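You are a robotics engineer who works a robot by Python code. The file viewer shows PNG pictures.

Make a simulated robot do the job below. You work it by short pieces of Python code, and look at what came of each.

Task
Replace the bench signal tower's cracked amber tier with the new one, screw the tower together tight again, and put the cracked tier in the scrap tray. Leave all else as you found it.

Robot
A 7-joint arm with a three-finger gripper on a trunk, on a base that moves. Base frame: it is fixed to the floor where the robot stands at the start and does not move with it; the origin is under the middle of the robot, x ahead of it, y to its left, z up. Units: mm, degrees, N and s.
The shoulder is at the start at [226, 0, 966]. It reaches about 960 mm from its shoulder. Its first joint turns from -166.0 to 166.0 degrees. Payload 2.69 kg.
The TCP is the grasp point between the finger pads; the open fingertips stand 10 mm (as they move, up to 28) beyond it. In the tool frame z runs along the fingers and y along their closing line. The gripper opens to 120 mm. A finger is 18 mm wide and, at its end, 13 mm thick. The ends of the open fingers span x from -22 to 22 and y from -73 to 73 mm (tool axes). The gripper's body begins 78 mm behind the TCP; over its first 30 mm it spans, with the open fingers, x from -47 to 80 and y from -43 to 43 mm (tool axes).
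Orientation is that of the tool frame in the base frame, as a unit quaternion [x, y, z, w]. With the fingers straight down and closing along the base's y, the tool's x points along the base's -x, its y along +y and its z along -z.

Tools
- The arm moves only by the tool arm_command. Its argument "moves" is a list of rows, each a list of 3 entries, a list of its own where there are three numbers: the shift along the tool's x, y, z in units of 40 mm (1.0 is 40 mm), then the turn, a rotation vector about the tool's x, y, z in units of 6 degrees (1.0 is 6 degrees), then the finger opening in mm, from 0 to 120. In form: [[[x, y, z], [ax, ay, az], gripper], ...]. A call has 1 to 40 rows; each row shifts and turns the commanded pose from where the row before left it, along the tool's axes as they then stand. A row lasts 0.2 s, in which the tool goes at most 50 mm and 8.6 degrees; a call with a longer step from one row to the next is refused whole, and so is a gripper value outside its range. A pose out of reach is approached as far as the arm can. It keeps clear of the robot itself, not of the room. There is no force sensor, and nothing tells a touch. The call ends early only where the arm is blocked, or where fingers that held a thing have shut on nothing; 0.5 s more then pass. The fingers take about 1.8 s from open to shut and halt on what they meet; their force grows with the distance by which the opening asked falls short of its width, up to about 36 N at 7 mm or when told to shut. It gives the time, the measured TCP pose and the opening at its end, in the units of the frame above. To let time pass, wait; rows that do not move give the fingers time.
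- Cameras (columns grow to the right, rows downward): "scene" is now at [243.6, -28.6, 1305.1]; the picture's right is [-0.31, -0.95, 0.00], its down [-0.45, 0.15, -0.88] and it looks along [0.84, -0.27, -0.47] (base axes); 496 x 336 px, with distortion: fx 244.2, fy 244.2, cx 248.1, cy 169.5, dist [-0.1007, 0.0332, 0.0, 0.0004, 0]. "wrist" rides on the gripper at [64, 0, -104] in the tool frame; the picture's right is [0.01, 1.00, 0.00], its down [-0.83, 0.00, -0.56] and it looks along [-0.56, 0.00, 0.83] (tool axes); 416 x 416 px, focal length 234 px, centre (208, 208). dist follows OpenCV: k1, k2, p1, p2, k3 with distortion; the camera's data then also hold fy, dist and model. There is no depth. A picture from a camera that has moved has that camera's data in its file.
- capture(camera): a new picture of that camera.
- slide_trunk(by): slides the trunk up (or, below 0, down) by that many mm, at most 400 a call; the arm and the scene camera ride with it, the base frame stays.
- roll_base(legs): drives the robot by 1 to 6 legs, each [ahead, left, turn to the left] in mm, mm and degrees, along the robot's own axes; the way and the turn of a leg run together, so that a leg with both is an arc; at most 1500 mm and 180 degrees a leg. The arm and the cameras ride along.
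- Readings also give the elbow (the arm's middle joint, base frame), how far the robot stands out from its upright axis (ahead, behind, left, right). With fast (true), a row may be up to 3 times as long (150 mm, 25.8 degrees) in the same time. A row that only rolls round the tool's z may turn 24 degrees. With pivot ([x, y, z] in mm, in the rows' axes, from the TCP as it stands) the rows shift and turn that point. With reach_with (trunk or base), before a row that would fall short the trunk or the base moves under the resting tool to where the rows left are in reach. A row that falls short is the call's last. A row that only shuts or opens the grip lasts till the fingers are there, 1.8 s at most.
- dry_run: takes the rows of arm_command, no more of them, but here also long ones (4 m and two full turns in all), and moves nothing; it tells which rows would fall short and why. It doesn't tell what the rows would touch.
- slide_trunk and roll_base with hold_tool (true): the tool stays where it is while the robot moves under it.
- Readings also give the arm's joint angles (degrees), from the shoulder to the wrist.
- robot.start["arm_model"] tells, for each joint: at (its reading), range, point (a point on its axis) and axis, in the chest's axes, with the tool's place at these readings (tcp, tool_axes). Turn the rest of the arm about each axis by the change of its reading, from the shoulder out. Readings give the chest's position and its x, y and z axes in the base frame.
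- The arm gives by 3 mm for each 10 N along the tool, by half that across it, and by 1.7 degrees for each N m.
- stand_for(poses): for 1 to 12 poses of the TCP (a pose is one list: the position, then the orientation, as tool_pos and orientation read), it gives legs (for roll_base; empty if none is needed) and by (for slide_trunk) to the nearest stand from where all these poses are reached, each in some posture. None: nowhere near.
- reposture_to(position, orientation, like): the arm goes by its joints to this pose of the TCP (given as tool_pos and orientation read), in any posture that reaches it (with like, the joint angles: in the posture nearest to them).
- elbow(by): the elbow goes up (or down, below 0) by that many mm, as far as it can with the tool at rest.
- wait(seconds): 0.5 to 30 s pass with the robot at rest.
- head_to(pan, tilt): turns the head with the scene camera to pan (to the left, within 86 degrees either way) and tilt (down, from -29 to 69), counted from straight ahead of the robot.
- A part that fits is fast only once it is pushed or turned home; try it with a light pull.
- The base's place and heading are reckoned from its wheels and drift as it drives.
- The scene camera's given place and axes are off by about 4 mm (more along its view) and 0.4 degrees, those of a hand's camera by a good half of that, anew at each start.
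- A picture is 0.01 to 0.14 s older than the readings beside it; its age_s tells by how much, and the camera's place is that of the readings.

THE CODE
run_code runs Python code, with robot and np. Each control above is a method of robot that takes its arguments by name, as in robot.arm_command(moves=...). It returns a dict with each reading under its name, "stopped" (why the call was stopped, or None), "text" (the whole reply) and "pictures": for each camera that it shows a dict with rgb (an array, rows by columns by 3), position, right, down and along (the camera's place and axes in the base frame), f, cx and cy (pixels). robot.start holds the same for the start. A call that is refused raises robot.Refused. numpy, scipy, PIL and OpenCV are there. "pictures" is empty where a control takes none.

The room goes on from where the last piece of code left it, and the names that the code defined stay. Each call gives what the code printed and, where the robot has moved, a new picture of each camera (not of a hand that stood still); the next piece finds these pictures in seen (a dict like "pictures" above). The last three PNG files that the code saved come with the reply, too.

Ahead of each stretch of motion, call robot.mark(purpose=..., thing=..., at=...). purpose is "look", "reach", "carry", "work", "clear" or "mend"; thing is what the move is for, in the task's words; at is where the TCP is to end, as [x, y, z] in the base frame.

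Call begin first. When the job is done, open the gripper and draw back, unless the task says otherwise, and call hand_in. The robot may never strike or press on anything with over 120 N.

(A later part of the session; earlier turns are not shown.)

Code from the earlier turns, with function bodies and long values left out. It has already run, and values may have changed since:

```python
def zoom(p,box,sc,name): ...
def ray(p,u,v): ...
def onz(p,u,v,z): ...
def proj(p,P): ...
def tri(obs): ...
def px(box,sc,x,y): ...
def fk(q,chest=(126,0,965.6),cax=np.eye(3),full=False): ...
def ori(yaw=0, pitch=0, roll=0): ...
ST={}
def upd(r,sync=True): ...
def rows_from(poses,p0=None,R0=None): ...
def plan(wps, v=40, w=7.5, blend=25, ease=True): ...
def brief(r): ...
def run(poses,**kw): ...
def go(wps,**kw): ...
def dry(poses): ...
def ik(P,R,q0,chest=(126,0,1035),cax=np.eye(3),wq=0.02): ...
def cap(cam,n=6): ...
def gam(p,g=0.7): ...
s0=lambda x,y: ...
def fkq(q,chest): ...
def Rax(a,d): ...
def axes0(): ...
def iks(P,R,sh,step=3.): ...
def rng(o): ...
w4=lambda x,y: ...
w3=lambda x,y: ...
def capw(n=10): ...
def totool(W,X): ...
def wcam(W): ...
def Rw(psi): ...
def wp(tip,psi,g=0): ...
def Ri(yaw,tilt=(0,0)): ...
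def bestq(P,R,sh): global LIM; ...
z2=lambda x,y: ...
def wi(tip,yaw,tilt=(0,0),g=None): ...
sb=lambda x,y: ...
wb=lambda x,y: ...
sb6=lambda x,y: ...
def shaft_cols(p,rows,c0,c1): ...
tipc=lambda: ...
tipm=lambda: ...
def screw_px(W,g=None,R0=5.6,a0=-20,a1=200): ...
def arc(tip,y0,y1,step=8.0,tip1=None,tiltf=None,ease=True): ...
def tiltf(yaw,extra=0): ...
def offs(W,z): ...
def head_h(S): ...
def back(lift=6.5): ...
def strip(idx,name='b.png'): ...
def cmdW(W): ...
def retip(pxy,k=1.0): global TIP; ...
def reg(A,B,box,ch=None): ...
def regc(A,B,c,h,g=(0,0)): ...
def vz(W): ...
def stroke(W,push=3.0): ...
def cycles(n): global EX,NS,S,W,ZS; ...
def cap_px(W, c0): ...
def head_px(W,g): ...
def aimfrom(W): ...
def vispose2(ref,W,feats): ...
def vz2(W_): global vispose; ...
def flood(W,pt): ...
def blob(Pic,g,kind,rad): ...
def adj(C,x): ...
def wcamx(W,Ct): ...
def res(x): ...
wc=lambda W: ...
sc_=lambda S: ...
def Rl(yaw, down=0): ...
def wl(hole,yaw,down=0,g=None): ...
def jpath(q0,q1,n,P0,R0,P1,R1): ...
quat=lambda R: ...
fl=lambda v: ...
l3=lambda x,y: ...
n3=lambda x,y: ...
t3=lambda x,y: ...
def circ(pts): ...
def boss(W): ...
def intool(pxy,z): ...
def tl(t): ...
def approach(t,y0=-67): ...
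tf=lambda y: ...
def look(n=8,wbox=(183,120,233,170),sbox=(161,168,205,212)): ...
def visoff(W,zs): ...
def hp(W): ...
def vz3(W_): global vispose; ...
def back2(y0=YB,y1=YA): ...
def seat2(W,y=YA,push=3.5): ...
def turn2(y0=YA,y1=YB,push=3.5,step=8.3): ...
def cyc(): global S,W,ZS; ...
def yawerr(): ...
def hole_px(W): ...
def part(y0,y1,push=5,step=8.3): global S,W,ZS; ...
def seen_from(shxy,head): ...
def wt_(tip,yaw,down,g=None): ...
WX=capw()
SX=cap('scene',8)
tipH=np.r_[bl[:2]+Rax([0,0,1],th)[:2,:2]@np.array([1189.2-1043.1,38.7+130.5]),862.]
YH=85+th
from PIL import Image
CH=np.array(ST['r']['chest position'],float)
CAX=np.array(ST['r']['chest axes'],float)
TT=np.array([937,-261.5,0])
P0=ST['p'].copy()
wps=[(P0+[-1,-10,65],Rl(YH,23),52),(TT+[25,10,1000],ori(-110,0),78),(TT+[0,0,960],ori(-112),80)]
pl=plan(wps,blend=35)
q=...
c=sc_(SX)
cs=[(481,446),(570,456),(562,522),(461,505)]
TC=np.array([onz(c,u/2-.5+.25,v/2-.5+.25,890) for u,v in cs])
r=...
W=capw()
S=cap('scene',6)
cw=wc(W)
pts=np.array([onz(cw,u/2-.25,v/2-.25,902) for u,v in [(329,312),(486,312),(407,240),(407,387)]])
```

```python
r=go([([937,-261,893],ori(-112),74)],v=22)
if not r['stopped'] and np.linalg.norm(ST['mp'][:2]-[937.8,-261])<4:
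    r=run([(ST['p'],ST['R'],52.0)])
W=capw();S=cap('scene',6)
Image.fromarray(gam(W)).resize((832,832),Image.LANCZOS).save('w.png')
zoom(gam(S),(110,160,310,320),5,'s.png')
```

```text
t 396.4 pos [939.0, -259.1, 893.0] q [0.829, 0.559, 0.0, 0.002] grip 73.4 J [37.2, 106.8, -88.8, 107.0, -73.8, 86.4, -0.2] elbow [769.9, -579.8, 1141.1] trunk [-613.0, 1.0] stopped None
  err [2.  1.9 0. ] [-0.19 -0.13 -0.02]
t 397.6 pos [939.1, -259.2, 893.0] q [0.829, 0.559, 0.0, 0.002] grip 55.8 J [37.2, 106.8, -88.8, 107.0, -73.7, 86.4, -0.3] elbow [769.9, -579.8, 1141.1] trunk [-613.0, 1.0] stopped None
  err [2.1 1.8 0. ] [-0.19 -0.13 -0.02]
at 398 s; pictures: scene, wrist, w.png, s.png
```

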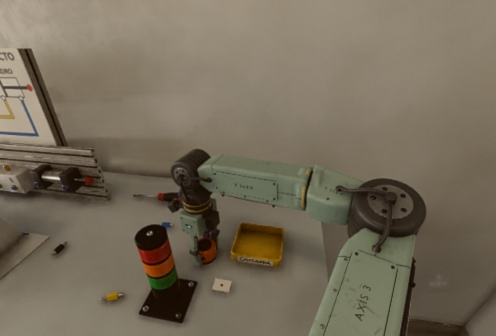

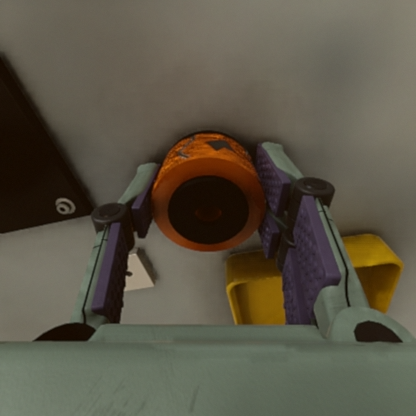

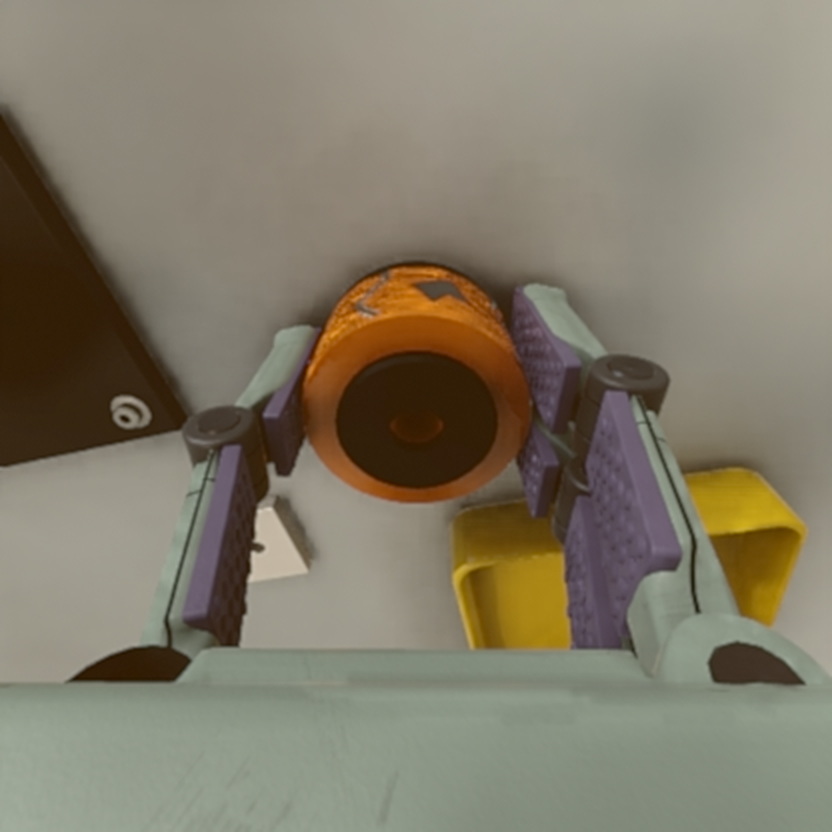

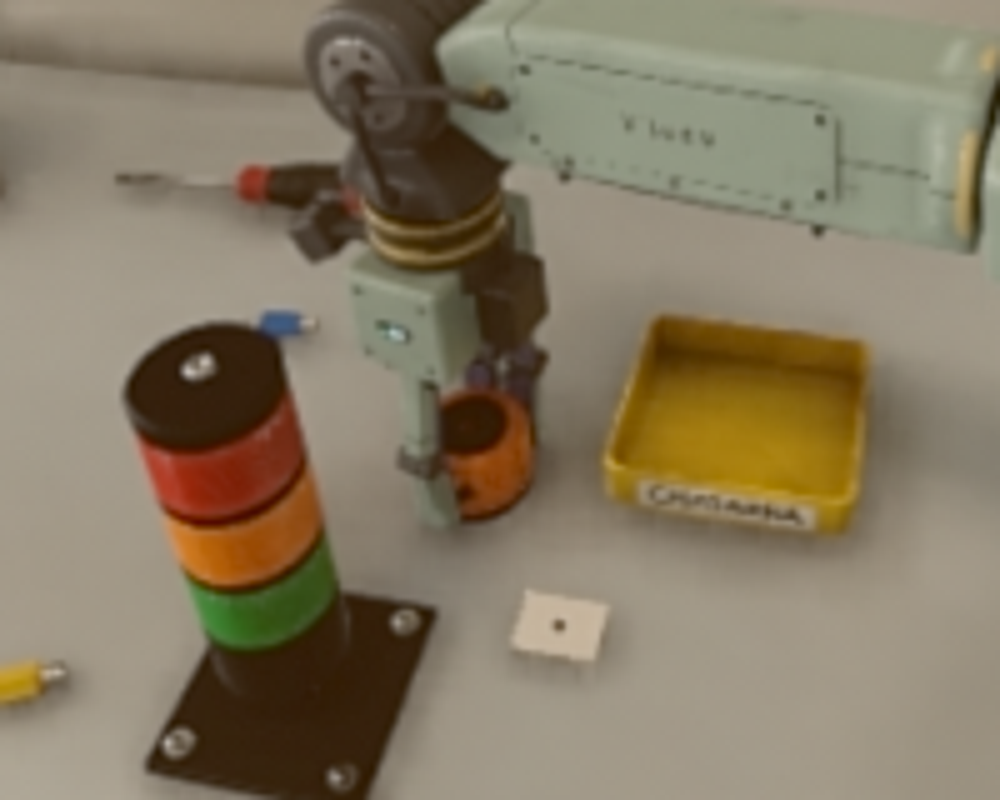

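```python
robot.mark(purpose="carry",thing="cracked amber tier into the scrap tray",at=[970,-404,895.5])
pl=plan([([938,-264,955],ori(-112),52.0),([969.5,-404.5,955],ori(-100),52.0),([969.5,-404.5,901],ori(-100),52.0)],v=28,blend=25)
pl+=[(np.array([969.5,-404.5,897.5]),ori(-100),52.0),(np.array([969.5,-404.5,895.5]),ori(-100),52.0)]
print([np.round(p[0]).tolist() for p in pl])
r=run(pl)
W=capw();S=cap('scene',6)
Image.fromarray(gam(W)).resize((832,832),Image.LANCZOS).save('w.png')
zoom(gam(S),(110,160,310,320),5,'s.png')
```

```text
[[937.0, -262.0, 906.0], [938.0, -263.0, 932.0], [940.0, -272.0, 950.0], [944.0, -292.0, 955.0], [950.0, -318.0, 955.0], [956.0, -343.0, 955.0], [961.0, -368.0, 955.0], [967.0, -392.0, 953.0], [969.0, -403.0, 939.0], [970.0, -404.0, 914.0], [970.0, -404.0, 901.0], [970.0, -404.0, 898.0], [970.0, -404.0, 896.0]]
t 400.7 pos [971.3, -403.7, 895.7] q [0.766, 0.643, -0.001, 0.003] grip 55.8 J [52.7, 103.0, -86.1, 103.6, -76.8, 90.9, -30.3] elbow [712.6, -654.5, 1118.6] trunk [-613.0, 1.0] stopped None
  err [1.8 0.8 0.2] [-0.34 -0.13  0.02]
at 401 s; pictures: scene, wrist, w.png, s.png
```

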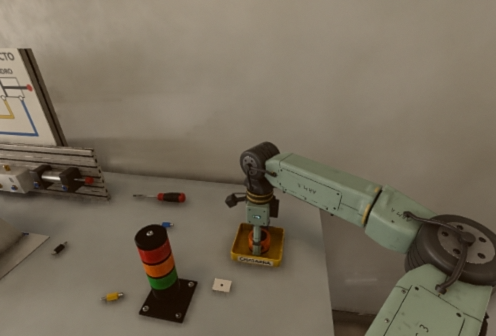

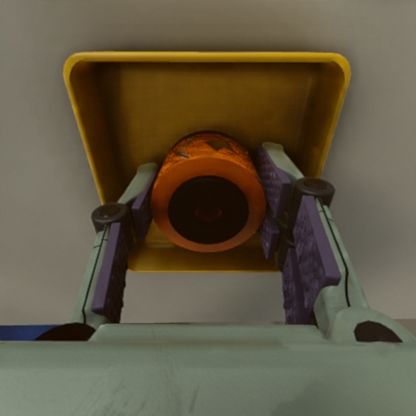

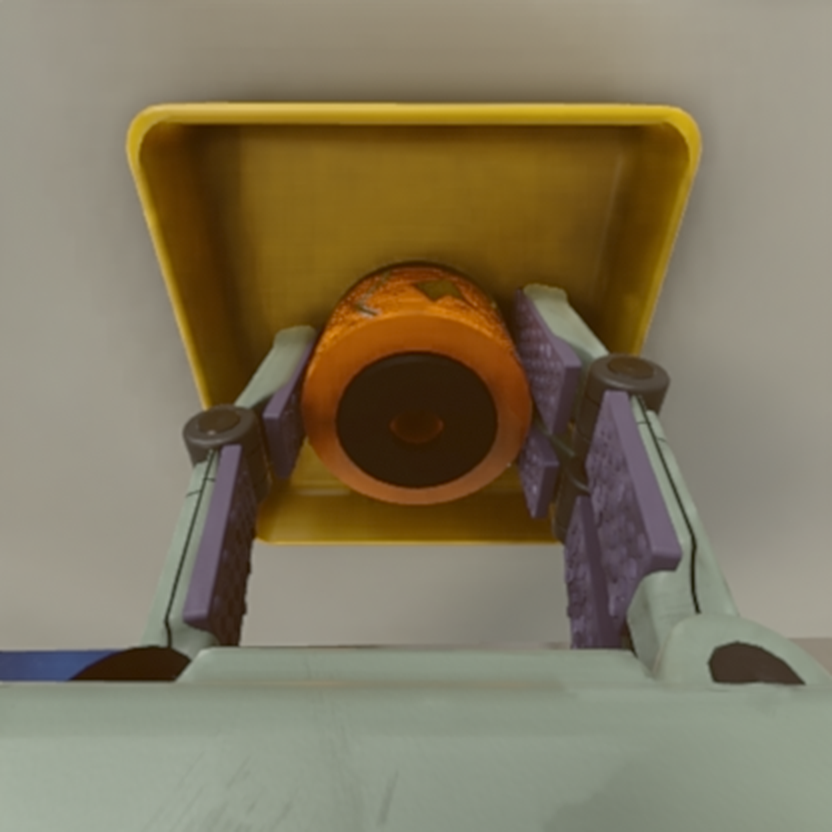

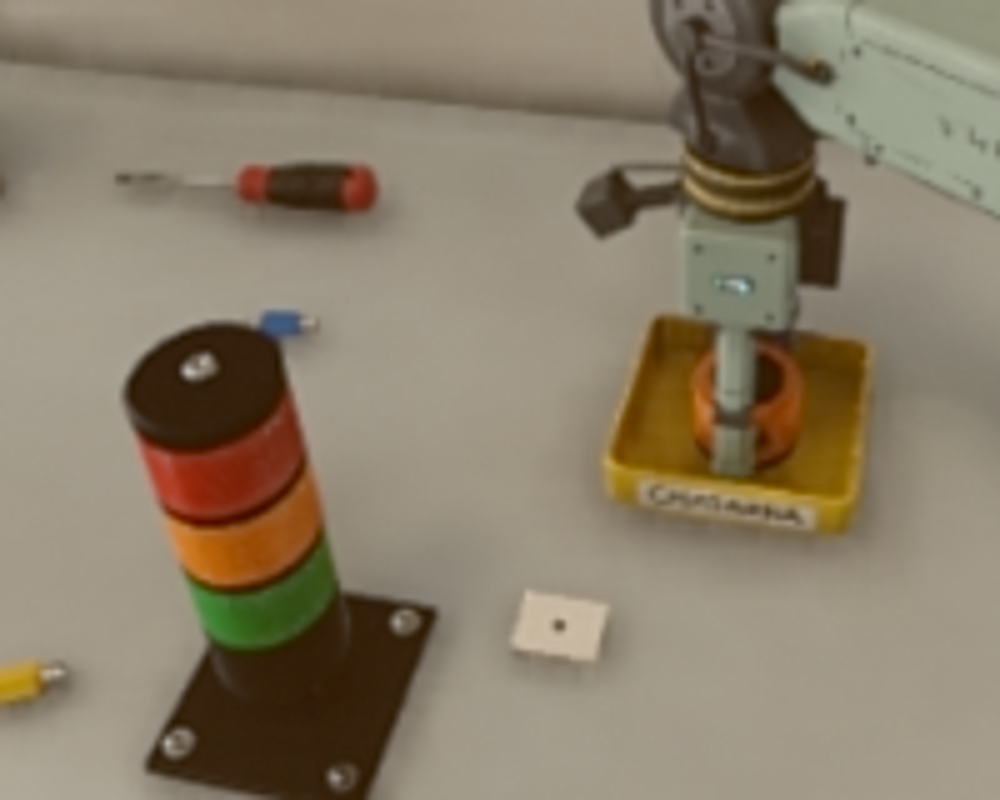

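```python
robot.mark(purpose="clear",thing="cracked amber tier",at=[950,-440,1060])
r=run([(ST['p'],ST['R'],68.0)])
P0=ST['p'].copy()
r=go([(P0+[0,0,70],None,68.0),([950,-440,1060],None,100.0)],v=32,blend=20)
W=capw();S=cap('scene',12)
Image.fromarray(gam(W)).resize((832,832),Image.LANCZOS).save('w.png')
zoom(gam(S),(90,165,310,325),5,'s.png')
Image.fromarray(gam(robot.start['pictures']['scene'])).resize((992,672),Image.LANCZOS).save('s0.png')
```

```text
t 401.4 pos [971.2, -403.7, 895.3] q [0.765, 0.644, 0.001, 0.001] grip 67.9 J [52.8, 102.8, -86.0, 103.6, -76.7, 90.8, -30.4] elbow [712.6, -653.4, 1119.7] trunk [-613.0, 1.0] stopped None
  err [ 1.7  0.8 -0.2] [-0.01 -0.16  0.18]
t 403.2 pos [951.9, -437.3, 1059.3] q [0.765, 0.645, 0.0, 0.003] grip 99.7 J [56.8, 113.7, -72.0, 94.7, -64.4, 104.4, -36.9] elbow [678.6, -650.4, 1191.3] trunk [-613.0, 1.0] stopped None
  err [ 1.9  2.7 -0.7] [-0.26 -0.22  0.27]
at 403 s; pictures: scene, wrist, w.png, s.png, s0.png
```

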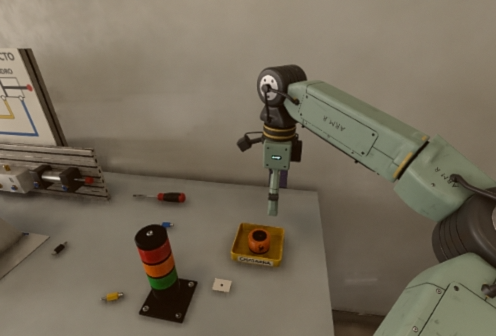

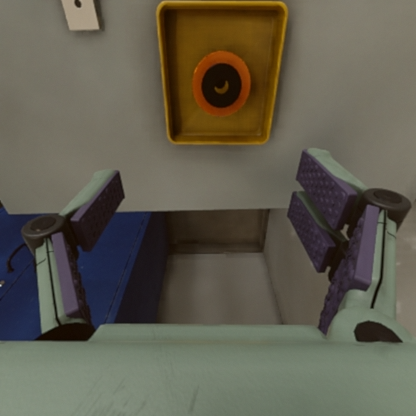

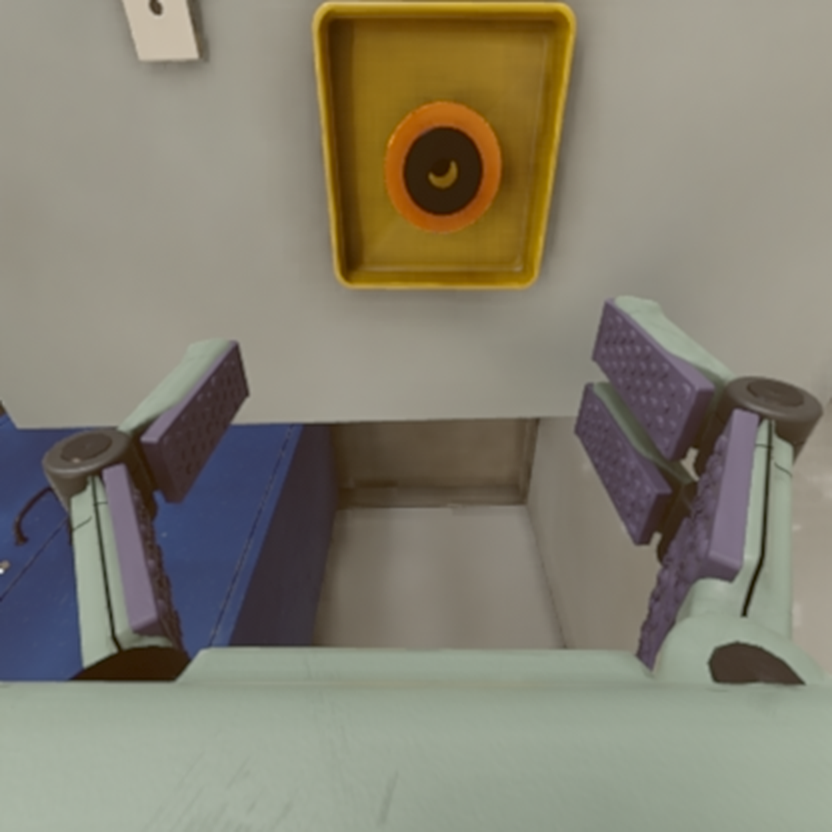

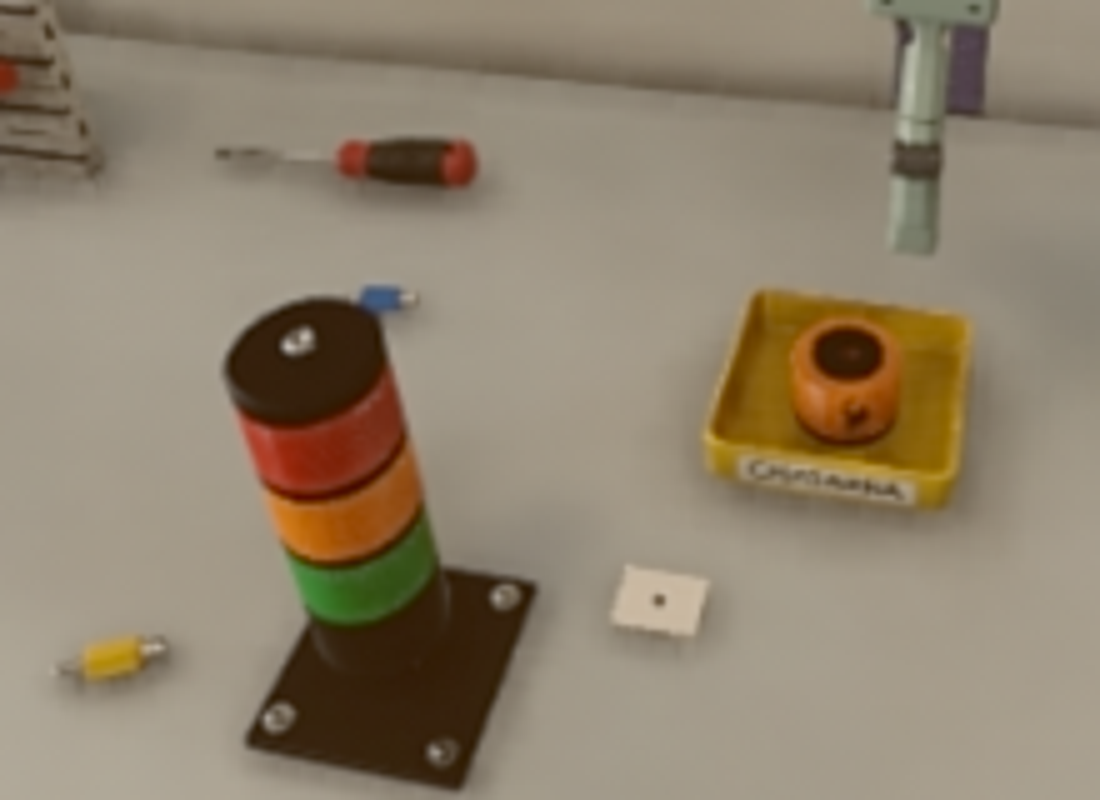

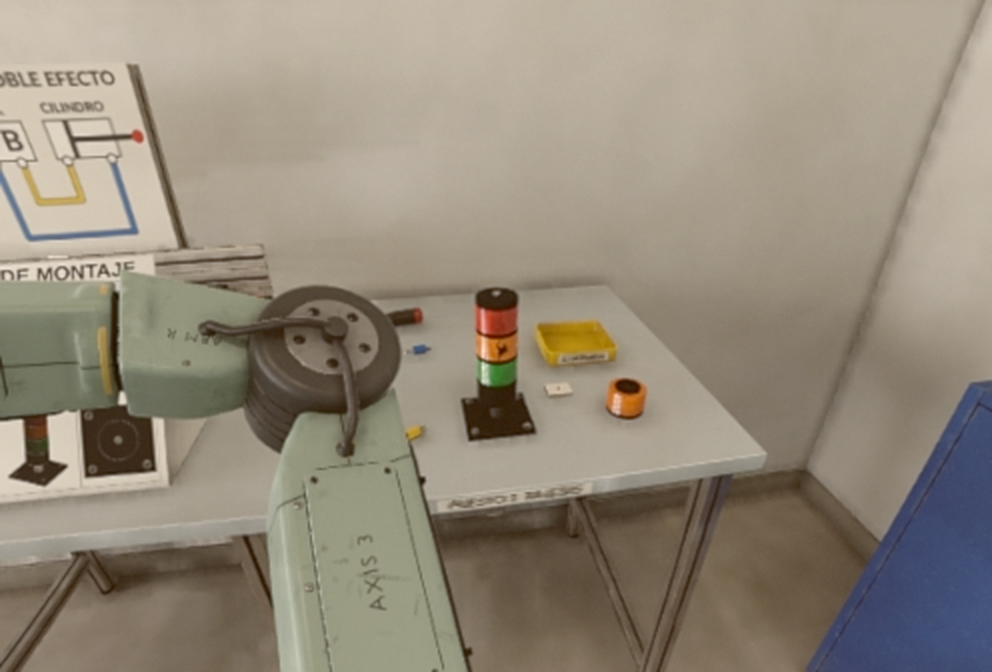

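```python
c=sc_(S);S0=robot.start['pictures']['scene']
try: c0=sc_(S0)
except Exception as e: c0=S0;print(e)
z5=lambda u,v:(90+u/5-.5,165+v/5-.5)
for n,a,b,z in [('driver butt',(460,163),(418,316),876),('blue plug',(382,299),(420,350),866),('white rest',(659,600),(558,388),872),('tray near-left rim',(706,432),(551,345),890),('screw head',(298,341),(497,294),1066)]:
    print(n,np.round(onz(c,*z5(*a),z)),np.round(onz(c0,b[0]/2-.25,b[1]/2-.25,z)))
t=onz(c,*z5(217,153),862);h=onz(c,*z5(460,163),876);print('tip',t,'first',tipH,'heading',np.degrees(np.arctan2(*(t-h)[[1,0]])),YH)
print('yellow plug',onz(c,*z5(113,659),866),'black',onz(c,59.5,248,866))
```

```text
driver butt [1176. -140.  876.] [1167. -158.  876.]
blue plug [1049. -122.  866.] [1040. -139.  866.]
white rest [ 846. -316.  872.] [ 837. -327.  872.]
tray near-left rim [ 931. -332.  890.] [ 943. -360.  890.]
screw head [ 812. -201. 1066.] [ 798. -210. 1066.]
tip [1199.5    50.15  862.  ] first [1189.5   48.9  862. ] heading 82.89585984851907 85.14647138548702
yellow plug [806.31 -70.67 866.  ] black [936.56 151.43 866.  ]
at 403 s; pictures: none, as the robot has not moved
```

Request:
hand_in()

```text
Handed in.
```

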